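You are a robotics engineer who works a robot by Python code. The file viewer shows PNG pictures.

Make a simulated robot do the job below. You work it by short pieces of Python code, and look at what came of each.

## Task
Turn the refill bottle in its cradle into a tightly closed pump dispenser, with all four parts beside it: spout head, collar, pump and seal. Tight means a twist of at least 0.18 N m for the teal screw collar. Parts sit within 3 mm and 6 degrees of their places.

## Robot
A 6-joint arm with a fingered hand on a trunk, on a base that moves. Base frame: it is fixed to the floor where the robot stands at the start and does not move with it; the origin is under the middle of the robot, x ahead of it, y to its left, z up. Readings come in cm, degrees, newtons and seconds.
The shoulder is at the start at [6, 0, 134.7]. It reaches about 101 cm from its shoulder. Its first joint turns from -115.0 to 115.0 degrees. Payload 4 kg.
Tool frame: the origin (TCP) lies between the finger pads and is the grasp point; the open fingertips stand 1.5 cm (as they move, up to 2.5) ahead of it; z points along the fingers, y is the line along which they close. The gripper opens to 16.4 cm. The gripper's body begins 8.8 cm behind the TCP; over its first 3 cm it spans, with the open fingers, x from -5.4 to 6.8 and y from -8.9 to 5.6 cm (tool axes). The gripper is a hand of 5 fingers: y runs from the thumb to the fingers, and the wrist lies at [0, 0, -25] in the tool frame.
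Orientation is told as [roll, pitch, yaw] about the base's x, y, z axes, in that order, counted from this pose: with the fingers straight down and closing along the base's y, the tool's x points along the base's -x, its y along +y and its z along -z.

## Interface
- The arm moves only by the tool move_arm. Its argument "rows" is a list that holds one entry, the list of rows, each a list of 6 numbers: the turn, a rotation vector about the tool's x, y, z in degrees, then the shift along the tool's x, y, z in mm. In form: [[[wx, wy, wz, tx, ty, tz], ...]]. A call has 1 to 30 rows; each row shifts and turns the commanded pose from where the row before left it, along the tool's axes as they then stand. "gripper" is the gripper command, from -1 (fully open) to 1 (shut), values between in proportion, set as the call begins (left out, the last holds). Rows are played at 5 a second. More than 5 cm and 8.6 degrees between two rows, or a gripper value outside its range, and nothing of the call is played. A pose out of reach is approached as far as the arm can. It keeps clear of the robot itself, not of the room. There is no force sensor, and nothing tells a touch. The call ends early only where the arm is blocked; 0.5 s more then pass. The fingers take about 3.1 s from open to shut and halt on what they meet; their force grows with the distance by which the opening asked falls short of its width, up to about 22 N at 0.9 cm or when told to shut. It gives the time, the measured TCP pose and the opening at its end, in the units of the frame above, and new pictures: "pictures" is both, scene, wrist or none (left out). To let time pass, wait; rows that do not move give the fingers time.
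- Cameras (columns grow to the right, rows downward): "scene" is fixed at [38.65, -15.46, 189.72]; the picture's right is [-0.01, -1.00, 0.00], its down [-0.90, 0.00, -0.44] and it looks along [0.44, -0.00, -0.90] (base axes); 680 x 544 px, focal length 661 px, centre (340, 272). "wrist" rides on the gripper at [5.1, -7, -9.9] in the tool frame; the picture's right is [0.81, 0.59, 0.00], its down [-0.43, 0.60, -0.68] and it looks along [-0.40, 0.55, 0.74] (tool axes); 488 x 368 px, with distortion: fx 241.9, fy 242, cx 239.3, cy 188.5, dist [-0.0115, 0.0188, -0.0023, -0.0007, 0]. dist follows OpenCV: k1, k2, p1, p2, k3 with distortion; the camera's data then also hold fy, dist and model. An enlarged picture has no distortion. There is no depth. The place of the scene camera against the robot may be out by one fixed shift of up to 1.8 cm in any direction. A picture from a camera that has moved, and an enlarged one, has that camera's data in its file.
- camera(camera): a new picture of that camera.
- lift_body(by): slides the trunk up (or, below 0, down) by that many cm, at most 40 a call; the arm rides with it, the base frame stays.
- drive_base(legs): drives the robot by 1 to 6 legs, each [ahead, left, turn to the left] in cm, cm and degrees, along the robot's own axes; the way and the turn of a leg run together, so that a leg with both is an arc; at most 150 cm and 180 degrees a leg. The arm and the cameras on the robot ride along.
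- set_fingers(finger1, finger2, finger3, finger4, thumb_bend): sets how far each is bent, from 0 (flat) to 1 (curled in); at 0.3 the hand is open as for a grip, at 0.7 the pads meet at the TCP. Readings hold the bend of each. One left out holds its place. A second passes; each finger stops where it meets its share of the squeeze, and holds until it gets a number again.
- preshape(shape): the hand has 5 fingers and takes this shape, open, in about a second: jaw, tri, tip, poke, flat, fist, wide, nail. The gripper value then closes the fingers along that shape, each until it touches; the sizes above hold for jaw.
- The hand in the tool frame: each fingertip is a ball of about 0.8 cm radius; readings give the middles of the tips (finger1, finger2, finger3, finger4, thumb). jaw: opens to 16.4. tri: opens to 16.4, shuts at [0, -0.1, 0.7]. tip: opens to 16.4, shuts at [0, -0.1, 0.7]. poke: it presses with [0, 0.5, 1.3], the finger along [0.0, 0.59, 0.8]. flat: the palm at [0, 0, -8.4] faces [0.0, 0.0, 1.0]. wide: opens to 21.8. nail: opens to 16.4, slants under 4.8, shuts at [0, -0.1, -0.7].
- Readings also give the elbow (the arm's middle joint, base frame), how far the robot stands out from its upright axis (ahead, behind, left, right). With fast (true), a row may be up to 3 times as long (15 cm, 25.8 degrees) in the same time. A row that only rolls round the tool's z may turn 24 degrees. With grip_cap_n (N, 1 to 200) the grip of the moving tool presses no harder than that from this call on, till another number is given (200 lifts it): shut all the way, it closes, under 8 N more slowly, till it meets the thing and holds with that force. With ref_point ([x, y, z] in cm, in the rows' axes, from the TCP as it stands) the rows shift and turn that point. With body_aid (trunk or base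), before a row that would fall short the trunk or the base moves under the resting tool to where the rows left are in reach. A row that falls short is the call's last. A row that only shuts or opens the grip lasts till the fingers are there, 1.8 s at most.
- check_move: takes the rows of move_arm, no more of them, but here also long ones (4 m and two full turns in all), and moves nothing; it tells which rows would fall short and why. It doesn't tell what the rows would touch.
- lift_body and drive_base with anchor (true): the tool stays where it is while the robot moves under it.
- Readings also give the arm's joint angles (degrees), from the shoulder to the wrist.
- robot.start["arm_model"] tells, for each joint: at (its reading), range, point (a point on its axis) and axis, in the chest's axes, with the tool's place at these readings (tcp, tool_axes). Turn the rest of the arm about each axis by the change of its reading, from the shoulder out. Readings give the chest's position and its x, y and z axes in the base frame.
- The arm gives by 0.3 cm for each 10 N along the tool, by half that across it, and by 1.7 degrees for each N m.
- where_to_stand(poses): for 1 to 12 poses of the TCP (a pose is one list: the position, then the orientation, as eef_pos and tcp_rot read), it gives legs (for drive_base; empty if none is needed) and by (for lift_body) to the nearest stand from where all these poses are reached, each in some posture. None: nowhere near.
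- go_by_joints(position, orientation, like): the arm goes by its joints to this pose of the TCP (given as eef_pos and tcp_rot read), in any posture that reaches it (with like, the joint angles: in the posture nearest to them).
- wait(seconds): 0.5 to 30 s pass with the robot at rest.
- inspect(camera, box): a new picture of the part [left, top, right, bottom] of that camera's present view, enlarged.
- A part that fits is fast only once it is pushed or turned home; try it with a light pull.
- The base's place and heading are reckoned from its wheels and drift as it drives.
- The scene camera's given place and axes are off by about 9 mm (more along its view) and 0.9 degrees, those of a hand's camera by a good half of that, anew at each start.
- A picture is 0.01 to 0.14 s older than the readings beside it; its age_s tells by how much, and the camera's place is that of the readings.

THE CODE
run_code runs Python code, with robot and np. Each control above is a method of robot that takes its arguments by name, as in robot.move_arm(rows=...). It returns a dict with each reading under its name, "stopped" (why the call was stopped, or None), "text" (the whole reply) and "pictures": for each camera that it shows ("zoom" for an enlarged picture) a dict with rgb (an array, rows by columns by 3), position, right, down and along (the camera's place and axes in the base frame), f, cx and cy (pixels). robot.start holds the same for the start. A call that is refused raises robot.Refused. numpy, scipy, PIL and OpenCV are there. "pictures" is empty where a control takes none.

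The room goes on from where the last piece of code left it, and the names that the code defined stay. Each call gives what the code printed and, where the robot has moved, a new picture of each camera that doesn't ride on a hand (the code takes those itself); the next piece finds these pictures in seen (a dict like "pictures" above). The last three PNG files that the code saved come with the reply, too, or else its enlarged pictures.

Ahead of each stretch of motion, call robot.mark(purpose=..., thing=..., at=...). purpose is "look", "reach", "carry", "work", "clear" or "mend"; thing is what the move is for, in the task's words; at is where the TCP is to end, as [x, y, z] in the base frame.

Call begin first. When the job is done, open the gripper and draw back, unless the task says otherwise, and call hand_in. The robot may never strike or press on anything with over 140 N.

Request:
begin()

```text
The code runs in /workdir/runs/start0.
time: 0.0
eef_pos: [43.7, -27.97, 125.62]
tcp_rot: [0.0, 0.1, 0.0]
grip_width: 16.39
shape: jaw
bend: [0.3, 0.3, 0.3, 0.3, 0.3]
fingertips: [[8.43, -2.81, 0.65], [5.3, 7.35, 0.7], [-5.33, 7.27, 0.67], [-8.47, -2.77, 0.67], [-0.02, -9.02, 0.74]]
joint angles: [36.7, 10.8, 0.0, 111.0, 0.0, 58.2, -126.6]
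elbow: [14.42, -5.89, 168.62]
trunk travel left (down, up): [-87.5, 11.5]
robot x, y, heading: [0.23, -0.23, -0.2]
stands out: [53.4, 30.8, 30.8, 37.9]
chest position: [0.05, 0.05, 134.66]
chest axes: [[1.0, 0.0, -0.0009], [0.0, 1.0, 0.0001], [0.0009, -0.0001, 1.0]]
at 0 s; pictures: scene
```

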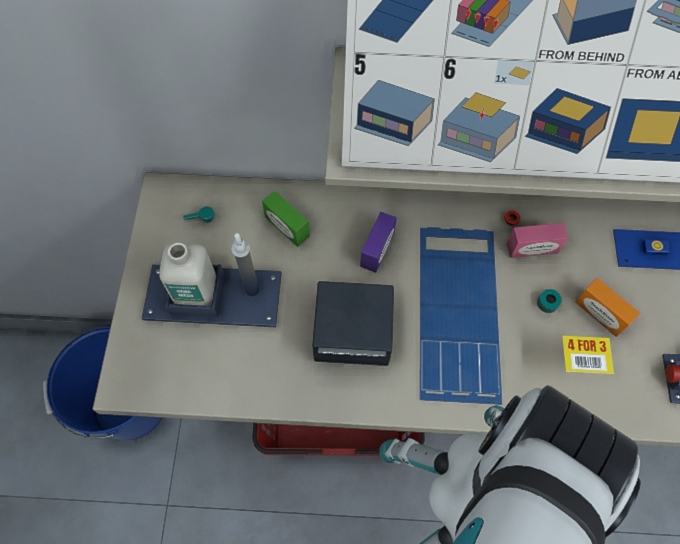

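```python
import json
s=robot.start
print({k:(v if k not in('pictures',) else None) for k,v in s.items()})
p=s['pictures']['scene']
print({k:v for k,v in p.items() if k!='rgb'})
from PIL import Image
def save(pic,name,scale=1):
    im=Image.fromarray(np.asarray(pic['rgb']).astype('uint8'))
    if scale!=1: im=im.resize((int(im.width*scale),int(im.height*scale)),Image.LANCZOS)
    im.save(name)
z1=robot.inspect(camera='scene',box=[130,190,300,330]); 
print(z1['text']); print(z1['pictures'].keys())
save(z1['pictures']['zoom'],'z1.png')
z2=robot.inspect(camera='scene',box=[480,190,620,330]); save(z2['pictures']['zoom'],'z2.png')
w=robot.camera(camera='wrist'); save(w['pictures']['wrist'],'w.png',2)
```

```text
{'stopped': None, 'text': 'time: 0.0\neef_pos: [43.7, -27.97, 125.62]\ntcp_rot: [0.0, 0.1, 0.0]\ngrip_width: 16.39\nshape: jaw\nbend: [0.3, 0.3, 0.3, 0.3, 0.3]\nfingertips: [[8.43, -2.81, 0.65], [5.3, 7.35, 0.7], [-5.33, 7.27, 0.67], [-8.47, -2.77, 0.67], [-0.02, -9.02, 0.74]]\njoint angles: [36.7, 10.8, 0.0, 111.0, 0.0, 58.2, -126.6]\nelbow: [14.42, -5.89, 168.62]\ntrunk travel left (down, up): [-87.5, 11.5]\nrobot x, y, heading: [0.23, -0.23, -0.2]\nstands out: [53.4, 30.8, 30.8, 37.9]\nchest position: [0.05, 0.05, 134.66]\nchest axes: [[1.0, 0.0, -0.0009], [0.0, 1.0, 0.0001], [0.0009, -0.0001, 1.0]]', 'time': 0.0, 'eef_pos': [43.7, -27.97, 125.62], 'tcp_rot': [0.0, 0.1, 0.0], 'grip_width': 16.39, 'shape': 'jaw', 'bend': [0.3, 0.3, 0.3, 0.3, 0.3], 'fingertips': [[8.43, -2.81, 0.65], [5.3, 7.35, 0.7], [-5.33, 7.27, 0.67], [-8.47, -2.77, 0.67], [-0.02, -9.02, 0.74]], 'joint angles': [36.7, 10.8, 0.0, 111.0, 0.0, 58.2, -126.6], 'elbow': [14.42, -5.89, 168.62], 'trunk travel left (down, up)': [-87.5, 11.5], 'robot x, y, heading': [0.23, -0.23, -0.2], 'stands out': [53.4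, 30.8, 30.8, 37.9], 'chest position': [0.05, 0.05, 134.66], 'chest axes': [[1.0, 0.0, -0.0009], [0.0, 1.0, 0.0001], [0.0009, -0.0001, 1.0]], 'pictures': None, 'arm_model': {'at': [36.65, 10.85, 0.0, 110.99, -0.04, 58.16, -126.61], 'range': [[-112.0, 112.0], [-18.0, 155.0], [0.0, 0.0], [2.0, 147.0], [-164.0, 164.0], [-81.0, 81.0], [-172.0, 172.0]], 'point': [[5.89, 0.01, -9.96], [5.88, 0.01, 0.04], [7.47, -1.18, 10.43], [14.25, -6.24, 33.96], [24.72, -14.03, 30.45], [43.47, -27.97, 15.97], [43.47, -27.97, 8.97]], 'axis': [[0.0009, -0.0001, -1.0], [0.597, 0.8022, 0.0005], [0.0, 0.0, 0.0], [0.597, 0.8022, 0.0005], [0.682, -0.5072, -0.5269], [0.5967, 0.8024, -0.0001], [0.0005, -0.0005, -1.0]], 'slides': [False, False, False, False, False, False, False], 'tcp': [43.48, -27.98, -9.03], 'tool_axes': [[-1.0, 0.0005, -0.0005], [0.0005, 1.0, -0.0005], [0.0005, -0.0005, -1.0]]}}
{'position': array([ 38.65, -15.46, 189.72]), 'right': array([-0.005, -1.   ,  0.   ]), 'down': array([-0.8999,  0.0045, -0.436 ]), 'along': array([ 0.436 , -0.0022, -0.8999]), 'f': 660.9, 'cx': 340.0, 'cy': 272.0, 'age_s': 0.04}
3.89 times; it has an f, cx and cy of its own
dict_keys(['zoom'])
at 0 s; pictures: z1.png, z2.png, w.png
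```

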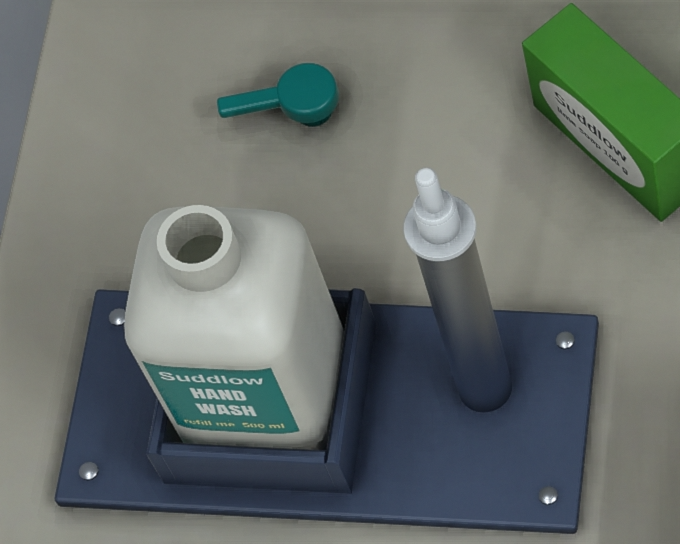

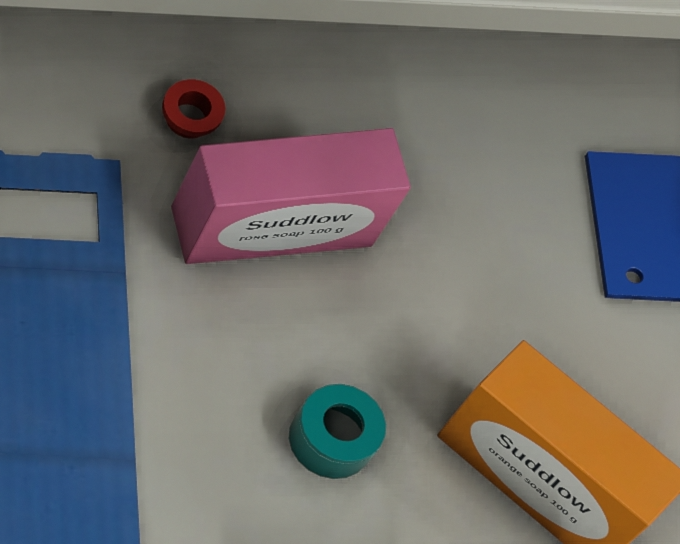

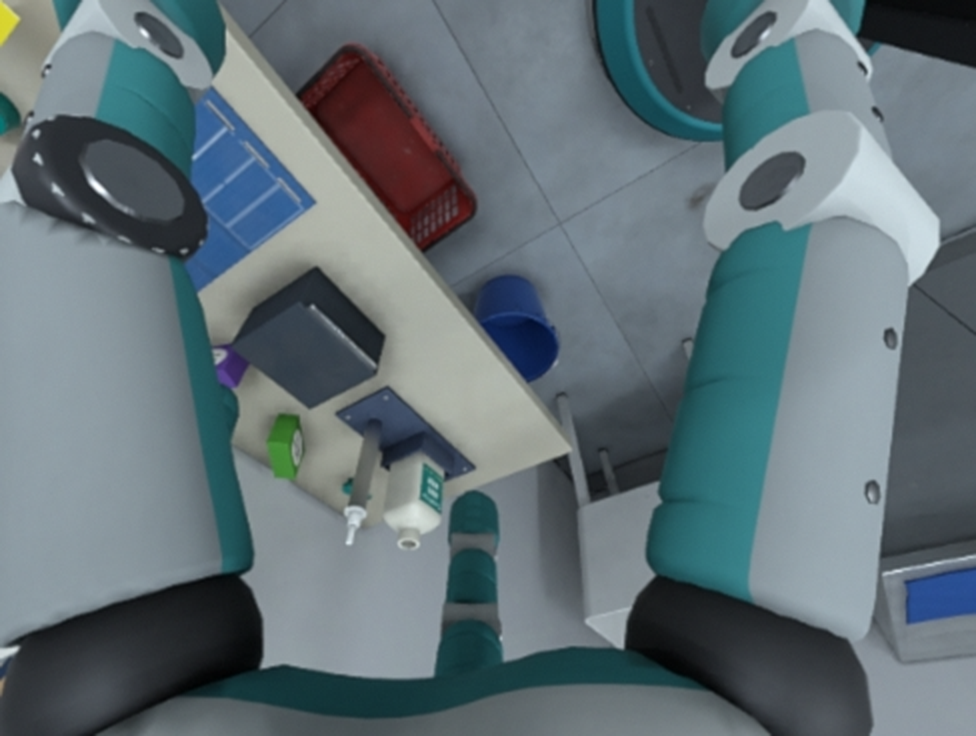

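```python
Z={}
def zoom(name,box,cam='scene'):
    r=robot.inspect(camera=cam,box=box); Z[name]=r['pictures']['zoom']; save(Z[name],name+'.png')
    print(name,{k:(np.round(v,4) if k!='rgb' else v.shape) for k,v in Z[name].items() if not isinstance(v,str)})
    return Z[name]
zoom('a',[150,220,263,310]); zoom('b',[165,180,278,270]); zoom('c',[470,180,583,270])
print({k:v for k,v in w['pictures']['wrist'].items() if k!='rgb'})
W0=w['pictures']['wrist']; S0=p
```

```text
a {'position': array([ 38.65, -15.46, 189.72]), 'right': array([-0.005, -1.   ,  0.   ]), 'down': array([-0.8999,  0.0045, -0.436 ]), 'along': array([ 0.436 , -0.0022, -0.8999]), 'f': np.float64(3977.4), 'cx': np.float64(1143.4), 'cy': np.float64(314.1), 'age_s': np.float64(0.04), 'rgb': (544, 680, 3)}
b {'position': array([ 38.65, -15.46, 189.72]), 'right': array([-0.005, -1.   ,  0.   ]), 'down': array([-0.8999,  0.0045, -0.436 ]), 'along': array([ 0.436 , -0.0022, -0.8999]), 'f': np.float64(3977.4), 'cx': np.float64(1053.1), 'cy': np.float64(554.8), 'age_s': np.float64(0.04), 'rgb': (544, 680, 3)}
c {'position': array([ 38.65, -15.46, 189.72]), 'right': array([-0.005, -1.   ,  0.   ]), 'down': array([-0.8999,  0.0045, -0.436 ]), 'along': array([ 0.436 , -0.0022, -0.8999]), 'f': np.float64(3977.4), 'cx': np.float64(-782.3), 'cy': np.float64(554.8), 'age_s': np.float64(0.04), 'rgb': (544, 680, 3)}
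{'position': array([ 38.72, -35.06, 135.4 ]), 'right': array([-0.8085,  0.5884,  0.002 ]), 'down': array([0.4344, 0.5945, 0.6767]), 'along': array([ 0.3969,  0.548 , -0.7363]), 'f': 241.9, 'cx': 239.3, 'cy': 188.5, 'fy': 242.0, 'dist': array([-0.0115,  0.0188, -0.0023, -0.0007,  0.    ]), 'model': 'radial', 'age_s': 0.025}
at 0 s; pictures: a.png, b.png, c.png
```

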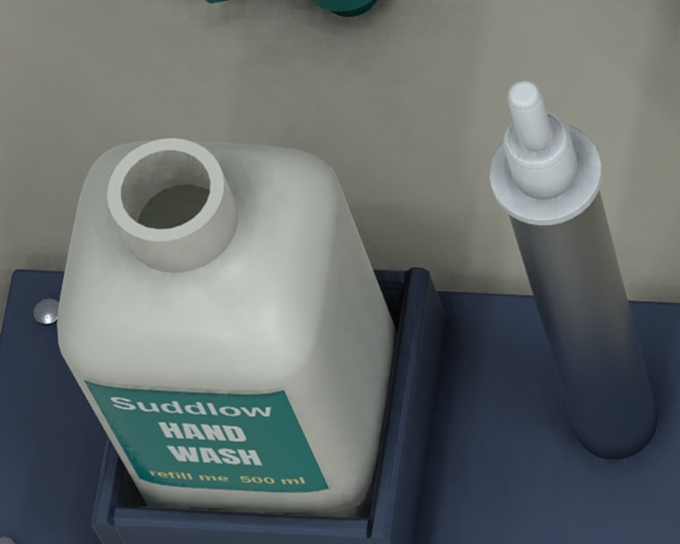

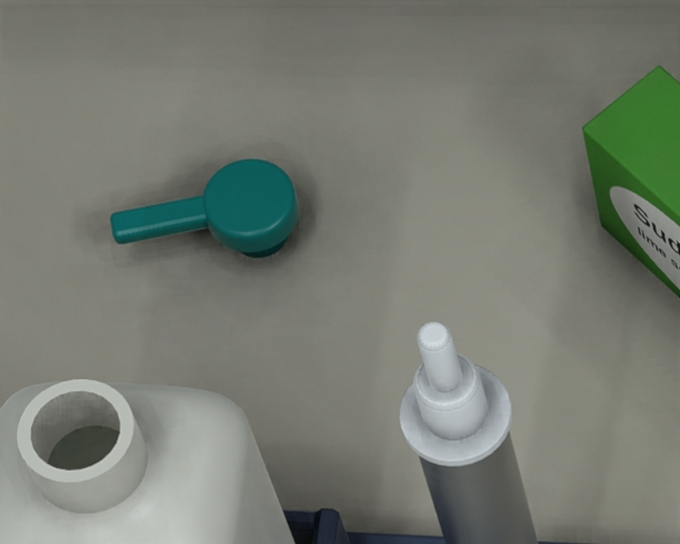

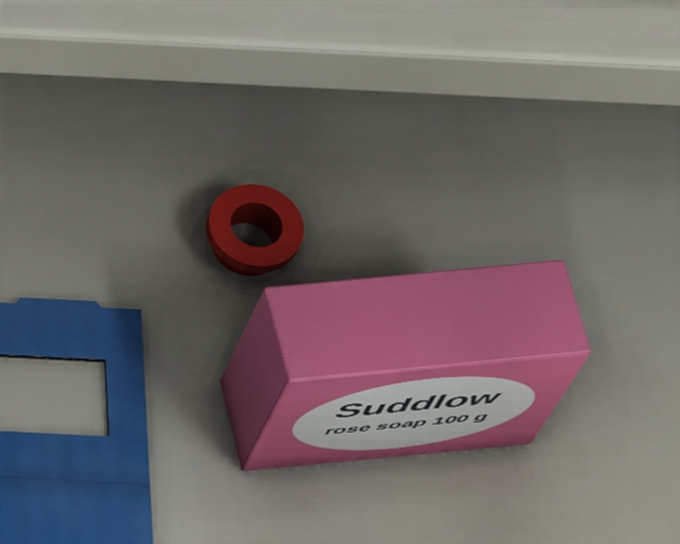

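```python
import cv2
from scipy.spatial.transform import Rotation as Rot
def ray(pic,u,v):
    f=pic['f']; fy=pic.get('fy',f)
    if pic.get('dist') is not None:
        K=np.array([[f,0,pic['cx']],[0,fy,pic['cy']],[0,0,1.]])
        x,y=cv2.undistortPoints(np.array([[[u,v]]],float),K,np.array(pic['dist'],float))[0,0]
    else: x,y=(u-pic['cx'])/f,(v-pic['cy'])/fy
    d=np.array(pic['along'])+x*np.array(pic['right'])+y*np.array(pic['down'])
    return np.array(pic['position'],float),d/np.linalg.norm(d)
def proj(pic,P):
    P=np.atleast_2d(np.array(P,float))-np.array(pic['position'])
    c=np.stack([P@pic['right'],P@pic['down'],P@pic['along']],1)
    f=pic['f']; fy=pic.get('fy',f)
    K=np.array([[f,0,pic['cx']],[0,fy,pic['cy']],[0,0,1.]])
    d=np.array(pic['dist'],float) if pic.get('dist') is not None else np.zeros(5)
    return cv2.projectPoints(c,np.zeros(3),np.zeros(3),K,d)[0][:,0,:]
def onz(pic,u,v,z):
    o,d=ray(pic,u,v); return o+d*(z-o[2])/d[2]
def tri(*rays):
    A=np.zeros((3,3));b=np.zeros(3)
    for o,d in rays:
        M=np.eye(3)-np.outer(d,d);A+=M;b+=M@o
    P=np.linalg.solve(A,b)
    return P,[round(float(np.linalg.norm(np.cross(P-o,d))),2) for o,d in rays]
zoom('wz',[150,180,300,293],'wrist')
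zoom('wz2',[90,30,220,130],'wrist')
```

```text
wz {'position': array([ 38.72, -35.06, 135.4 ]), 'right': array([-0.8085,  0.5884,  0.002 ]), 'down': array([0.4344, 0.5945, 0.6767]), 'along': array([ 0.3969,  0.548 , -0.7363]), 'f': np.float64(784.2), 'cx': np.float64(290.1), 'cy': np.float64(29.7), 'age_s': np.float64(0.025), 'rgb': (372, 488, 3)}
wz2 {'position': array([ 38.72, -35.06, 135.4 ]), 'right': array([-0.8085,  0.5884,  0.002 ]), 'down': array([0.4344, 0.5945, 0.6767]), 'along': array([ 0.3969,  0.548 , -0.7363]), 'f': np.float64(903.6), 'cx': np.float64(558.3), 'cy': np.float64(589.8), 'age_s': np.float64(0.025), 'rgb': (372, 488, 3)}
at 0 s; pictures: wz.png, wz2.png
```

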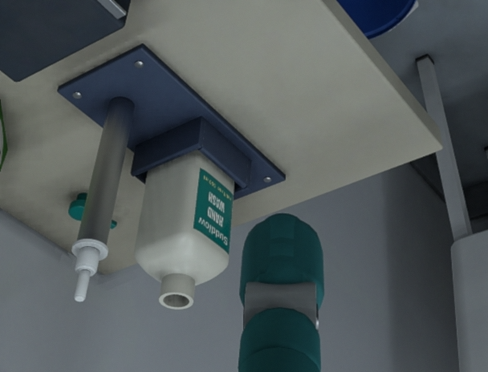

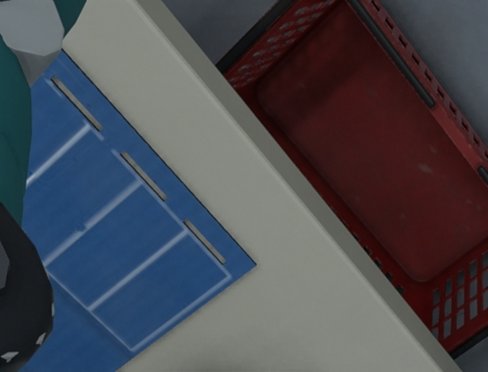

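```python
Z['z1']=z1['pictures']['zoom'];Z['z2']=z2['pictures']['zoom']
def T(n,*a): 
    P,e=tri(*[ray(pic,u,v) for pic,u,v in a]); print(n,np.round(P,2),e); return P
T('neck',(Z['a'],165.5,190),(Z['wz'],176,300))
T('pumptip',(Z['a'],523,94),(Z['wz'],79,299))
T('flange',(Z['a'],545,170),(Z['wz'],90,248))
T('screw near right',(Z['z1'],548,495),(Z['wz'],139,63))
T('screw far right',(Z['z1'],565,341),(Z['wz'],77,95))
T('screw near left',(Z['z1'],88,471),(Z['wz'],267,180))
T('table corner',(S0,94,409),(Z['wz'],442,147))
T('carton corner',(S0,420.5,399.5),(Z['wz2'],257,265))
T('plate corner',(Z['z1'],577,526),(Z['wz'],142,44))
```

```text
neck [ 83.95   9.14 101.88] [0.91, 0.91]
pumptip [ 84.74  -0.22 105.57] [0.78, 0.78]
flange [ 8.5000e+01 -9.0000e-02  1.0104e+02] [0.86, 0.86]
screw near right [79.85 -3.05 85.52] [0.91, 0.91]
screw far right [87.28 -3.48 85.65] [0.87, 0.87]
screw near left [80.56 16.83 86.32] [1.04, 1.04]
table corner [63.92 23.82 85.53] [1.19, 1.19]
carton corner [ 66.32 -28.22  83.58] [0.74, 0.74]
plate corner [78.56 -4.26 84.89] [1.0, 1.0]
at 0 s; pictures: none, as the robot has not moved
```

```python
zoom('shelfL',[300,120,413,210]); zoom('col',[493,255,606,345]); zoom('hand',[370,330,640,544])
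tiles0={}
for u in range(80,680,150):
    for v in range(20,440,120):
        b=[u,v,min(u+150,680),v+120]
        tiles0[(u,v)]=robot.inspect(camera='scene',box=b)['pictures']['zoom']
for n,pic,u,v,z in [('seal',Z['c'],255,225,86),('collar',Z['z2'],344,422,87),('spout',Z['b'],250,197,87.5),('neck',Z['a'],165.5,190,101.5),('pump',Z['a'],545,170,101),
   ('pinkFL',Z['c'],265,288,90.5),('pinkFR',Z['c'],564,261,90.5),('pinkNL',Z['c'],289,380,90.5),('pinkNLb',Z['c'],243,470,85),('tabL',S0,94,409,85),('tabR',S0,680,441,85),('tabB',S0,146,172,85),('shelfFL',S0,326,179,119),('shelfBL',S0,336,48,119),('shelfFR',S0,680,195,119)]:
    print(n,np.round(onz(pic,u,v,z),1))
```

```text
shelfL {'position': array([ 38.65, -15.46, 189.72]), 'right': array([-0.005, -1.   ,  0.   ]), 'down': array([-0.8999,  0.0045, -0.436 ]), 'along': array([ 0.436 , -0.0022, -0.8999]), 'f': np.float64(3977.4), 'cx': np.float64(240.7), 'cy': np.float64(915.9), 'age_s': np.float64(0.04), 'rgb': (544, 680, 3)}
col {'position': array([ 38.65, -15.46, 189.72]), 'right': array([-0.005, -1.   ,  0.   ]), 'down': array([-0.8999,  0.0045, -0.436 ]), 'along': array([ 0.436 , -0.0022, -0.8999]), 'f': np.float64(3977.4), 'cx': np.float64(-920.7), 'cy': np.float64(103.5), 'age_s': np.float64(0.04), 'rgb': (544, 680, 3)}
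hand {'position': array([ 38.65, -15.46, 189.72]), 'right': array([-0.005, -1.   ,  0.   ]), 'down': array([-0.8999,  0.0045, -0.436 ]), 'along': array([ 0.436 , -0.0022, -0.8999]), 'f': np.float64(1664.6), 'cx': np.float64(-75.6), 'cy': np.float64(-141.0), 'age_s': np.float64(0.04), 'rgb': (544, 680, 3)}
seal [ 99.8 -47.1  86. ]
collar [ 83.2 -51.4  87. ]
spout [100.2   8.2  87.5]
neck [ 85.    8.8 101.5]
pump [ 85.7  -0.6 101. ]
pinkFL [ 95.1 -45.8  90.5]
pinkFR [ 95.9 -54.5  90.5]
pinkNL [ 92.1 -46.1  90.5]
pinkNLb [ 92. -46.  85.]
tabL [65.2 23.8 85. ]
tabR [ 59.7 -68.8  85. ]
tabB [110.7  21.   85. ]
shelfFL [ 86.1 -13.9 119. ]
shelfBL [108.3 -15.2 119. ]
shelfFR [ 83.5 -58.5 119. ]
at 0 s; pictures: shelfL.png, col.png, hand.png
```

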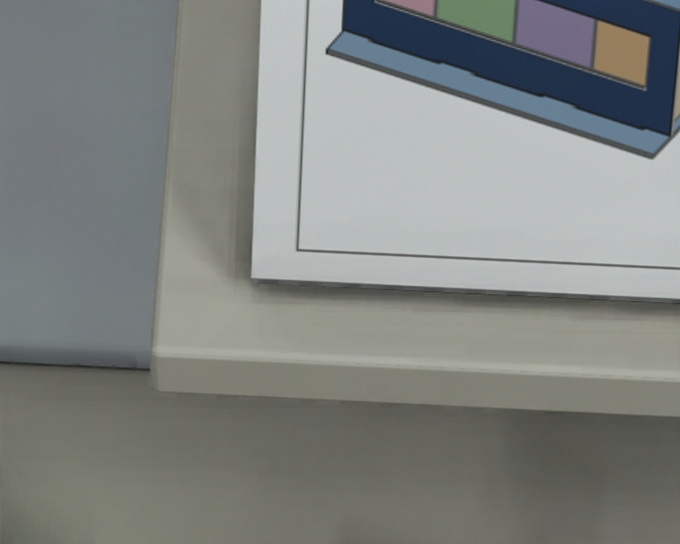

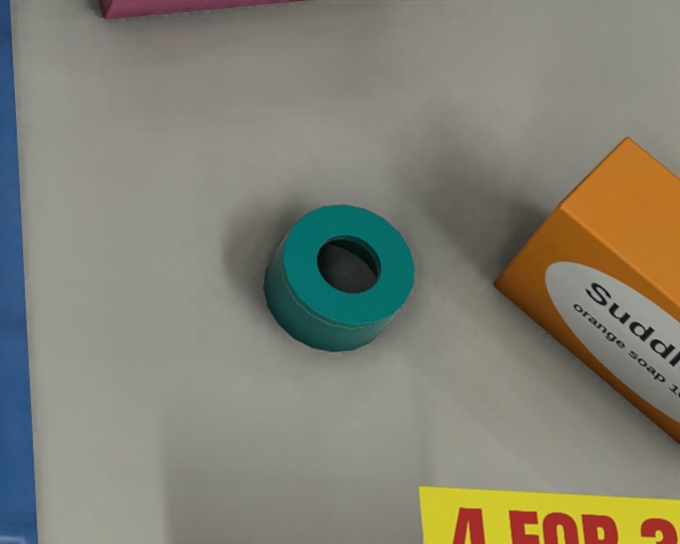

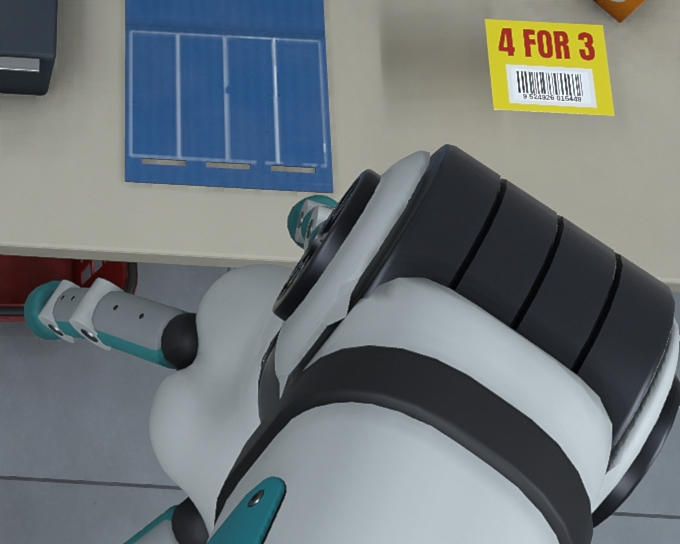

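```python
robot.mark(purpose='reach',thing='seal',at=[70.7,-42,125.6])
r=robot.drive_base(legs=[[27,-14,0]])
print(r['text'])
S1=r['pictures']['scene']; print({k:v for k,v in S1.items() if k!='rgb'})
w=robot.camera(camera='wrist'); W1=w['pictures']['wrist']; save(W1,'w.png',2)
```

```text
time: 2.7
eef_pos: [70.69, -41.67, 125.48]
tcp_rot: [0.0, 0.2, 0.1]
grip_width: 16.39
shape: jaw
bend: [0.3, 0.3, 0.3, 0.3, 0.3]
fingertips: [[8.43, -2.81, 0.65], [5.3, 7.35, 0.7], [-5.33, 7.27, 0.67], [-8.47, -2.77, 0.67], [-0.02, -9.02, 0.74]]
joint angles: [36.6, 10.9, 0.0, 110.9, -0.1, 58.3, -126.6]
elbow: [41.47, -20.01, 168.75]
trunk travel left (down, up): [-87.5, 11.5]
robot x, y, heading: [26.35, -13.8, 0.2]
stands out: [53.4, 33.1, 31.8, 37.9]
chest position: [26.91, -14.0, 134.67]
chest axes: [[1.0, 0.003, -0.0011], [-0.003, 1.0, 0.0002], [0.0011, -0.0002, 1.0]]
{'position': array([ 38.65, -15.46, 189.72]), 'right': array([-0.005, -1.   ,  0.   ]), 'down': array([-0.8999,  0.0045, -0.436 ]), 'along': array([ 0.436 , -0.0022, -0.8999]), 'f': 660.9, 'cx': 340.0, 'cy': 272.0, 'age_s': 0.045}
at 3 s; pictures: scene, w.png
```

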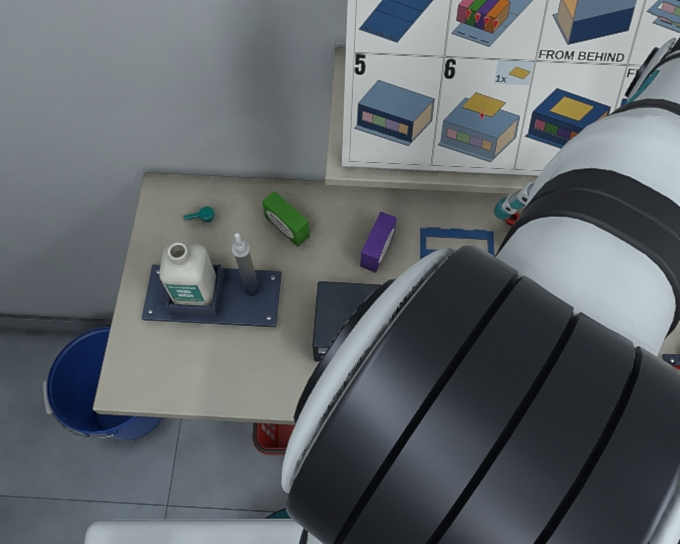

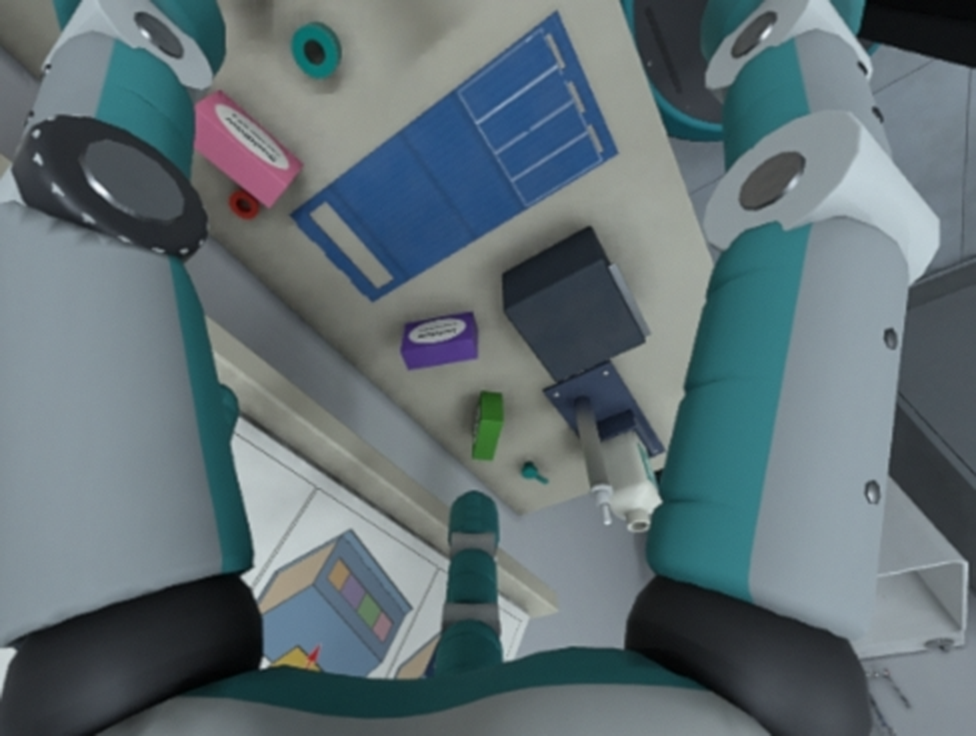

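```python
zoom('w1a',[90,0,200,125],'wrist'); zoom('w1b',[220,170,340,320],'wrist'); zoom('w1c',[130,0,330,160],'wrist')
for n in ['w1a','w1b','w1c']: save(Z[n],n+'.png',2)
```

```text
w1a {'position': array([ 65.52, -48.75, 135.39]), 'right': array([-0.811 ,  0.585 ,  0.0015]), 'down': array([0.4318, 0.5969, 0.6762]), 'along': array([ 0.3947,  0.549 , -0.7367]), 'f': np.float64(725.3), 'cx': np.float64(525.9), 'cy': np.float64(561.6), 'age_s': np.float64(0.029), 'rgb': (372, 488, 3)}
w1b {'position': array([ 65.52, -48.75, 135.39]), 'right': array([-0.811 ,  0.585 ,  0.0015]), 'down': array([0.4318, 0.5969, 0.6762]), 'along': array([ 0.3947,  0.549 , -0.7367]), 'f': np.float64(597.8), 'cx': np.float64(142.8), 'cy': np.float64(45.5), 'age_s': np.float64(0.029), 'rgb': (372, 488, 3)}
w1c {'position': array([ 65.52, -48.75, 135.39]), 'right': array([-0.811 ,  0.585 ,  0.0015]), 'down': array([0.4318, 0.5969, 0.6762]), 'along': array([ 0.3947,  0.549 , -0.7367]), 'f': np.float64(566.4), 'cx': np.float64(265.5), 'cy': np.float64(438.8), 'age_s': np.float64(0.029), 'rgb': (372, 488, 3)}
at 3 s; pictures: w1a.png, w1b.png, w1c.png
```

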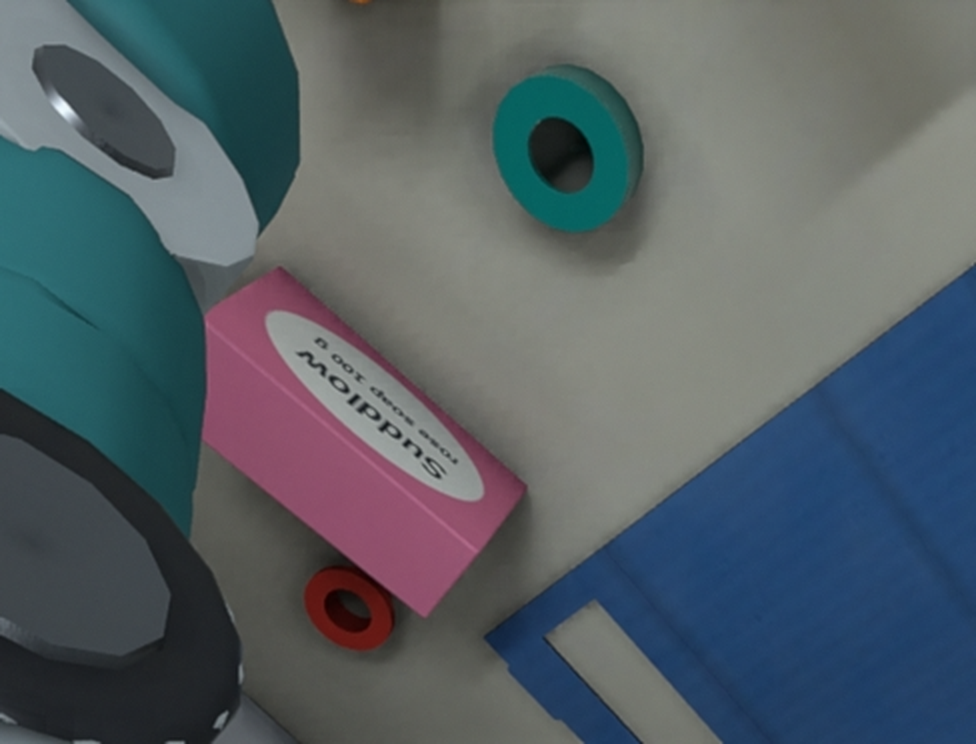

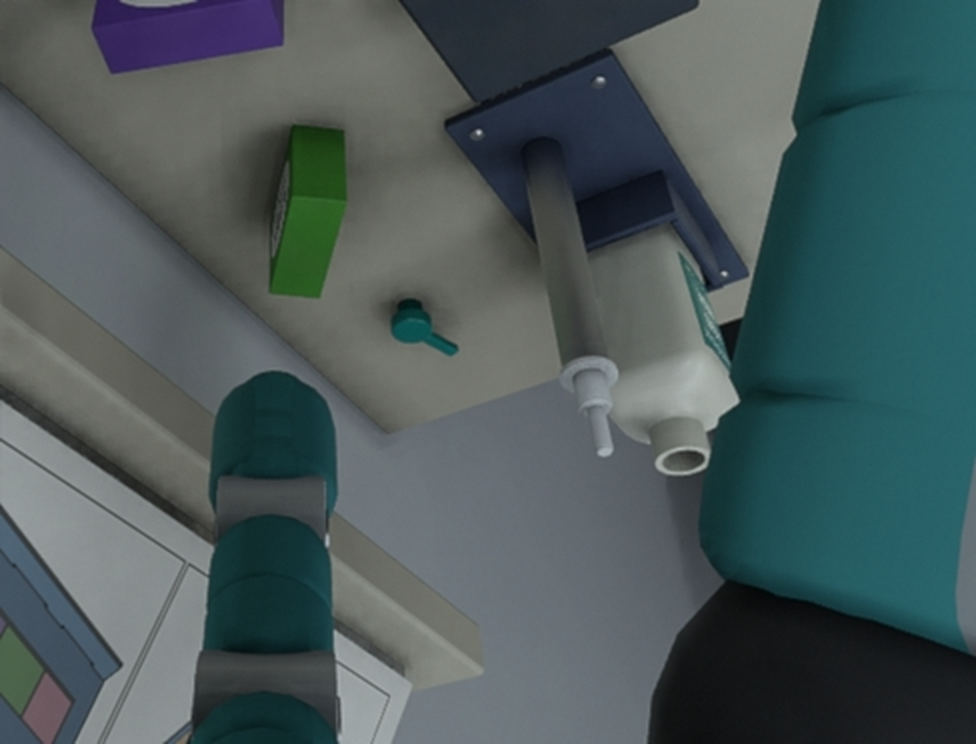

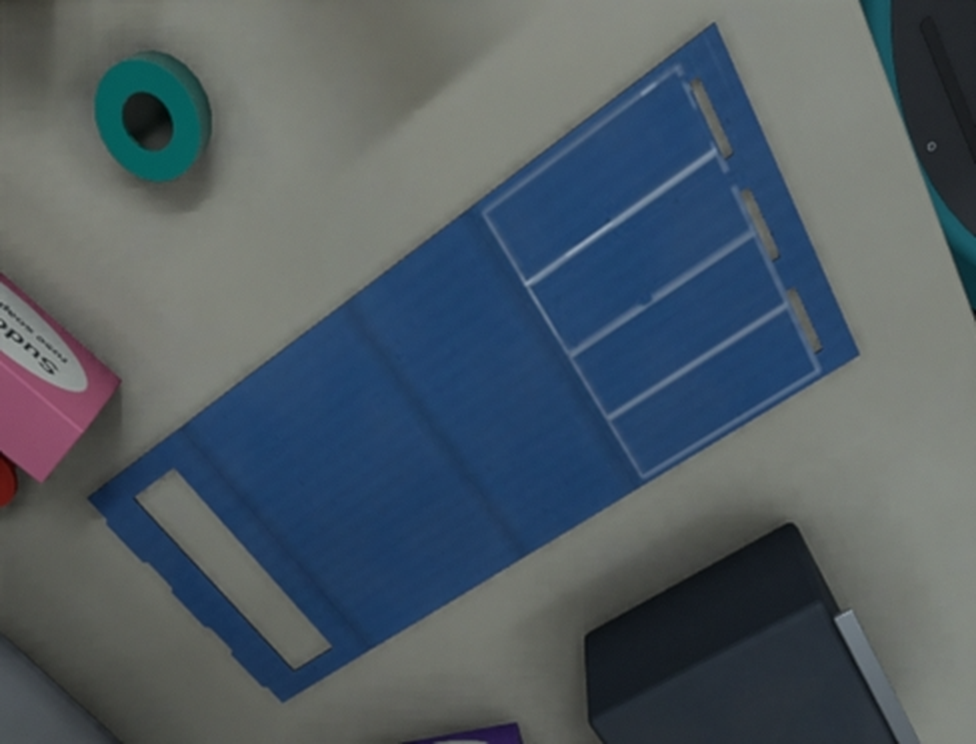

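```python
from scipy.optimize import least_squares
def h(u,v): return ((u+.5)/2-.5,(v+.5)/2-.5)
# obs: name -> list of (group,pic,u,v,sigma_px)
OBS={}
def ob(n,g,pic,uv,s=1.5): OBS.setdefault(n,[]).append((g,pic,uv[0],uv[1],s))
for n,lst in {
 'cartNL':[('s','hand',(125,181)),('w0','wz2',(257,265)),('w','w1c',h(859,354))],
 'cartNR':[('s','hand',(333,192)),('w','w1c',h(715,23))],
 'cartFR':[('s','c',(141,309)),('w','w1a',h(484,636))],
 'pinkFL':[('s','c',(265,288)),('w','w1a',h(426,617))],
 'pinkNL':[('s','c',(289,380)),('w','w1a',h(477,552))],
 'pinkNLb':[('s','c',(243,470)),('w','w1a',h(527,485))],
 'pinkNRb':[('s','c',(531,442)),('w','w1a',h(280,266))],
 'collar':[('s','col',(349,264)),('w','w1a',h(561,154))],
 'seal':[('s','c',(256,225)),('w','w1a',h(348,610))],
 'shelfT':[('s','shelfL',(153,351)),('w','w1b',h(484,672))],
 'shelfB':[('s','shelfL',(158,388)),('w','w1b',h(479,626))],
 'board':[('s','shelfL',(251,279)),('w','w1b',h(412,686))],
 'neck':[('s','a',(165.5,190)),('w0','wz',(176,300)),('w','w1b',h(683,460))],
 'tip':[('s','a',(523,94)),('w0','wz',(79,299)),('w','w1b',h(605,452))],
 'scNR':[('s','z1',(548,495)),('w0','wz',(139,63)),('w','w1b',h(599,81))],
 'scFR':[('s','z1',(565,341)),('w0','wz',(77,95)),('w','w1b',h(477,134))],
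 'scNL':[('s','z1',(88,471)),('w0','wz',(267,180)),('w','w1b',h(724,274))],
 'spout':[('s','b',(250,197)),('w','w1b',h(411,327))],
 }.items():
    for g,k,uv in lst: ob(n,g,Z[k],uv)
CAMT=np.array([5.1,-7,-9.9])
def adj(pic,g,x):
    q=dict(pic); Rm=np.stack([pic['right'],pic['down'],pic['along']],1)
    U,_,Vt=np.linalg.svd(Rm); Rm=U@Vt; pos=np.array(pic['position'],float)
    if g=='s':
        pos=pos+x[0:3]; Rm=Rm@Rot.from_rotvec(np.radians(x[3:6])).as_matrix()
    else:
        pos=pos+Rm@x[6:9]; Rm=Rm@Rot.from_rotvec(np.radians(x[9:12])).as_matrix()
        if g=='w0':
            Rz=Rot.from_euler('z',x[14],degrees=True).as_matrix(); pos=Rz@pos+np.array([x[12],x[13],0]); Rm=Rz@Rm
    q['position']=pos;q['right'],q['down'],q['along']=Rm.T
    return q
PRI=np.array([1.3,1.3,1.3,.6,.6,.6,.3,.3,.3,.35,.35,.35,.4,.4,.3])
X=np.zeros(15); PT={}
def BA(flat=('cartNL','cartNR','cartFR','pinkNLb','pinkNRb'),show=True):
    global X,PT
    names=[n for n in OBS if len(OBS[n])>1]
    P0=[tri(*[ray(adj(pic,g,X),u,v) for g,pic,u,v,s in OBS[n]])[0] for n in names]
    def res(y):
        x=y[:15];P=y[16:].reshape(-1,3);r=[x/PRI]
        for n,Pn in zip(names,P):
            for g,pic,u,v,s in OBS[n]: r.append((proj(adj(pic,g,x),Pn)[0]-[u,v])/s)
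            if n in flat: r.append([(Pn[2]-y[15])/0.1])
        return np.concatenate(r)
    o=least_squares(res,np.r_[X,85,np.ravel(P0)],loss='soft_l1')
    X=o.x[:15];PT=dict(zip(names,o.x[16:].reshape(-1,3)))
    C=np.linalg.inv(o.jac.T@o.jac); sd=np.sqrt(np.diag(C))
    if show:
        print('X',np.round(X,2),'\nsd',np.round(sd[:15],2),'table',round(o.x[15],2),'cost',round(o.cost,1))
        for i,n in enumerate(names): print(n,np.round(PT[n],2),np.round(sd[16+3*i:19+3*i],2),[np.round(proj(adj(pic,g,X),PT[n])[0]-[u,v],1).tolist() for g,pic,u,v,s in OBS[n]])
    return o.x[15]
np.set_printoptions(suppress=True,linewidth=160)
BA()
```

```text
X [-0.76 -0.05 -0.58 -0.45  0.12 -0.53 -0.03  0.04 -0.01 -0.21 -0.43  0.05 -0.14 -0.2   0.16] 
sd [0.64 0.74 0.76 0.33 0.37 0.37 0.3  0.3  0.29 0.38 0.38 0.28 0.35 0.31 0.18] table 87.38 cost 4.1
cartNL [ 64.15 -28.46  87.38] [0.42 0.5  0.72] [[-0.5, 0.2], [-0.6, -0.3], [0.3, 0.3]]
cartNR [ 63.5  -41.31  87.39] [0.39 0.44 0.72] [[-0.3, 0.2], [-0.4, -0.2]]
cartFR [ 94.28 -42.95  87.38] [0.56 0.49 0.73] [[-0.1, 0.2], [-0.5, 0.3]]
pinkFL [ 92.   -45.02  92.74] [0.52 0.47 0.7 ] [[-0.0, 0.1], [-0.2, 0.2]]
pinkNL [ 89.15 -45.38  92.68] [0.5  0.46 0.7 ] [[0.0, -0.1], [0.2, -0.2]]
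pinkNLb [ 89.05 -45.38  87.37] [0.51 0.48 0.73] [[0.2, -0.2], [0.6, 0.2]]
pinkNRb [ 89.99 -53.77  87.38] [0.51 0.5  0.73] [[-0.0, -0.2], [0.3, -0.4]]
collar [ 80.63 -50.7   89.26] [0.45 0.46 0.75] [[-0.0, -0.0], [0.0, -0.1]]
seal [ 96.55 -46.32  88.39] [0.59 0.5  0.78] [[0.0, -0.1], [0.2, -0.2]]
shelfT [ 83.38 -14.01 120.34] [0.46 0.58 0.45] [[-0.0, 0.1], [-0.3, 0.2]]
shelfB [ 83.36 -14.09 118.98] [0.46 0.58 0.46] [[-0.1, 0.3], [-0.8, 0.6]]
board [ 84.7  -16.01 121.02] [0.46 0.57 0.44] [[0.1, -0.4], [1.3, -0.8]]
neck [ 81.86   7.77 103.26] [0.57 0.79 0.66] [[0.0, -0.0], [0.2, 0.3], [-0.1, -0.3]]
tip [ 82.58  -1.32 106.91] [0.52 0.7  0.59] [[0.1, -0.1], [0.6, 0.3], [-0.1, -0.3]]
scNR [77.57 -4.3  88.06] [0.55 0.69 0.78] [[-0.1, 0.4], [-0.3, 0.4], [-0.5, 0.0]]
scFR [84.71 -4.7  88.14] [0.59 0.7  0.8 ] [[-0.0, -0.2], [0.0, -0.2], [0.4, -0.2]]
scNL [78.52 15.14 88.22] [0.65 0.89 0.87] [[0.1, 0.0], [0.4, -0.4], [-0.3, 0.8]]
spout [96.84  7.4  88.97] [0.76 0.83 0.89] [[-0.0, 0.2], [-0.7, 0.6]]
at 3 s; pictures: none, as the robot has not moved
```

```python
AM=robot.start['arm_model']
def fk_all(q,chest=np.array([26.91,-14.0,134.67])):
    R=np.eye(3);t=np.zeros(3);pts=[];axs=[]
    for i in range(7):
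        a=np.array(AM['axis'][i]);p0=np.array(AM['point'][i])
        pts.append(R@p0+t+chest);axs.append(R@a)
        if np.linalg.norm(a)>0:
            Ri=Rot.from_rotvec(a/np.linalg.norm(a)*np.radians(q[i]-AM['at'][i])).as_matrix()
            t=R@(p0-Ri@p0)+t;R=R@Ri
    return R@np.array(AM['tcp'])+t+chest,R@np.array(AM['tool_axes']).T,np.array(pts),np.array(axs)
from PIL import ImageDraw
def drawarm(pic,q,chest,name,sc=2):
    tcp,Rt,pts,axs=fk_all(q,chest); pic2=adj(pic,'s',X)
    im=Image.fromarray(pic['rgb']).resize((680*sc,544*sc),Image.LANCZOS);d=ImageDraw.Draw(im)
    e,wr=pts[3],pts[5];u=(e-wr)/np.linalg.norm(e-wr)
    for s in range(0,41,5):
        c=wr+u*s; n=np.cross(u,c-pic2['position']);n/=np.linalg.norm(n)
        for rr,col in [(0,'red'),(3,'yellow'),(4,'lime'),(5,'cyan'),(6,'magenta')]:
            for sg in(1,-1):
                x,y=(proj(pic2,c+sg*rr*n)[0]+.5)*sc; d.ellipse([x-3,y-3,x+3,y+3],fill=col)
        x,y=(proj(pic2,c)[0]+.5)*sc; d.text((x+5,y),str(s),fill='red')
    n=np.cross(axs[5],wr-pic2['position']);n/=np.linalg.norm(n)
    for s in(-5,-4,-2,0,2,4,5):
        for rr,col in [(3,'yellow'),(4,'lime')]:
            for sg in(1,-1):
                x,y=(proj(pic2,wr+axs[5]*s+sg*rr*n)[0]+.5)*sc; d.rectangle([x-2,y-2,x+2,y+2],fill=col)
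    im.save(name)
drawarm(S1,r['joint angles'],np.array(r['chest position']),'arm1.png')
drawarm(S0,s['joint angles'] if isinstance(s,dict) else robot.start['joint angles'],np.array(robot.start['chest position']),'arm0.png')
```

```text
at 3 s; pictures: arm1.png, arm0.png
```

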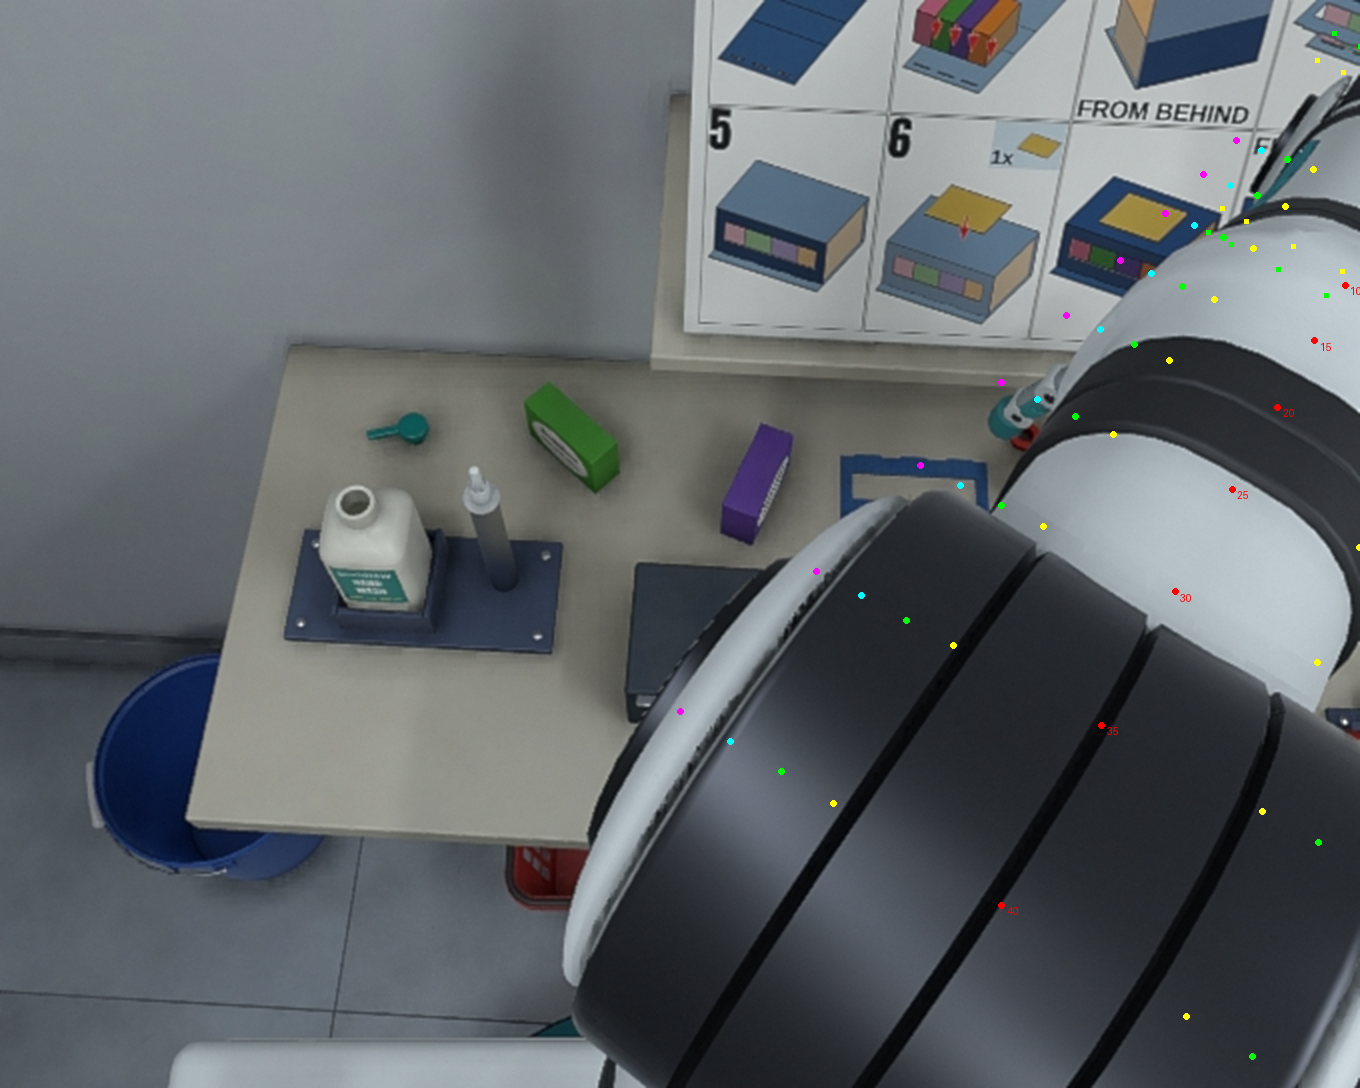

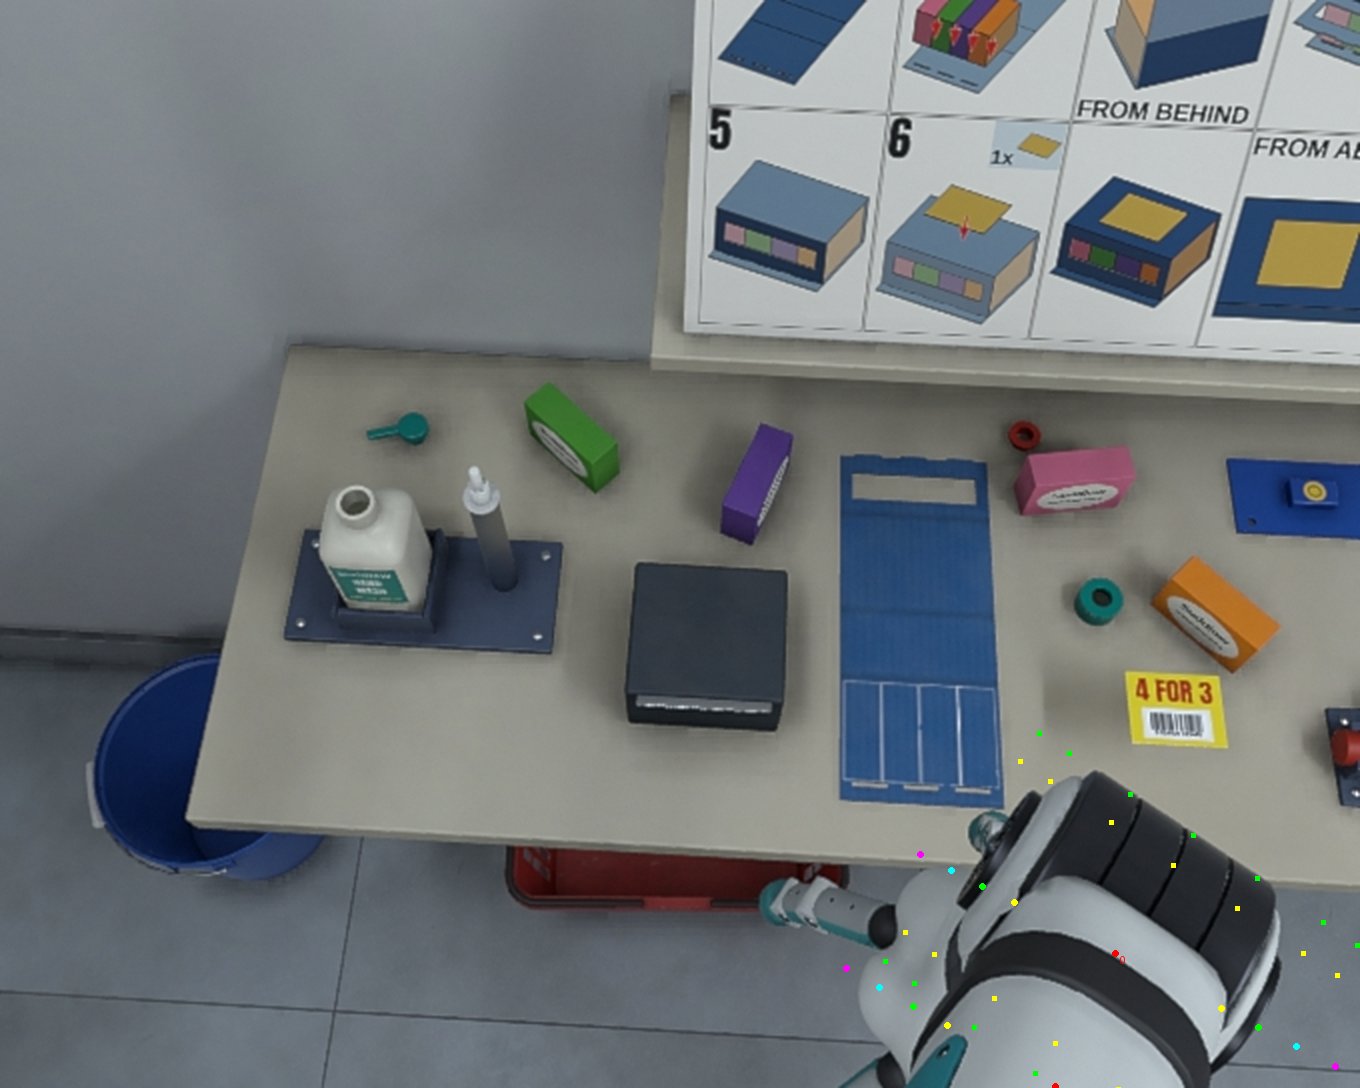

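```python
R0=np.diag([-1.,1,-1])
def Rtool(rpy): return Rot.from_euler('xyz',rpy,degrees=True).as_matrix()@R0
def totool(pic,st):
    Rt=Rtool(st['tcp_rot']);q=dict(pic)
    q['position']=Rt.T@(np.array(pic['position'])-st['eef_pos'])
    for k in('right','down','along'): q[k]=Rt.T@np.array(pic[k])
    return q
st=r
Wt=totool(W1,st); print(Wt['position'],Wt['right'],Wt['down'],Wt['along'])
def onplane(pic,u,v,n,c):
    o,d=ray(pic,u,v);n=np.array(n,float);return o+d*(c-o@n)/(d@n)
for nm,uv in [('pip',h(133,187)),('dip',h(160,37))]:
    for c in(0.8,1.0,1.2): print('thumb',nm,c,np.round(onplane(Wt,*uv,[1,0,0],c),2))
az=np.radians(-18);e=np.array([np.cos(az),np.sin(az),0]);n=np.array([np.sin(az),-np.cos(az),0])
for nm,uv in [('pip',h(772,180)),('dip',h(753,35))]:
    for c in(0.8,1.0,1.2):
        P=onplane(Wt,*uv,n,c); print('f1',nm,c,round(P@e,2),round(P[2],2))
print(proj(Wt,st['fingertips'])*2)
zoom('f3',[180,230,300,368],'wrist'); save(Z['f3'],'f3.png',2)
zoom('sealz',[490,198,538,236]); 
```

```text
[ 5.21690983 -7.07096587 -9.89184985] [0.80997805 0.58641457 0.00132736] [-0.43047811  0.59614546 -0.67770678] [-0.39822674  0.54831028  0.73531441]
thumb pip 0.8 [ 0.8  -7.63 -4.42]
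thumb pip 1.0 [ 1.   -7.61 -4.67]
thumb pip 1.2 [ 1.2  -7.58 -4.92]
thumb dip 0.8 [ 0.8  -8.82 -1.41]
thumb dip 1.0 [ 1.   -8.74 -1.8 ]
thumb dip 1.2 [ 1.2  -8.66 -2.18]
f1 pip 0.8 7.45 -3.76
f1 pip 1.0 7.44 -4.04
f1 pip 1.2 7.42 -4.33
f1 dip 0.8 8.72 -0.38
f1 dip 1.0 8.65 -0.82
f1 dip 1.2 8.58 -1.26
[[760.72480996  45.43354227]
 [741.45755781 419.27458775]
 [475.672994   521.3549611 ]
 [213.27798139 416.93969378]
 [181.90978353  38.55153338]]
f3 {'position': array([ 65.52, -48.75, 135.39]), 'right': array([-0.811 ,  0.585 ,  0.0015]), 'down': array([0.4318, 0.5969, 0.6762]), 'along': array([ 0.3947,  0.549 , -0.7367]), 'f': np.float64(648.6), 'cx': np.float64(241.8), 'cy': np.float64(-111.6), 'age_s': np.float64(0.029), 'rgb': (372, 488, 3)}
sealz {'position': array([ 38.65, -15.46, 189.72]), 'right': array([-0.005, -1.   ,  0.   ]), 'down': array([-0.8999,  0.0045, -0.436 ]), 'along': array([ 0.436 , -0.0022, -0.8999]), 'f': np.float64(9363.4), 'cx': np.float64(-2125.0), 'cy': np.float64(1051.2), 'age_s': np.float64(0.045), 'rgb': (544, 680, 3)}
at 3 s; pictures: f3.png, sealz.png
```

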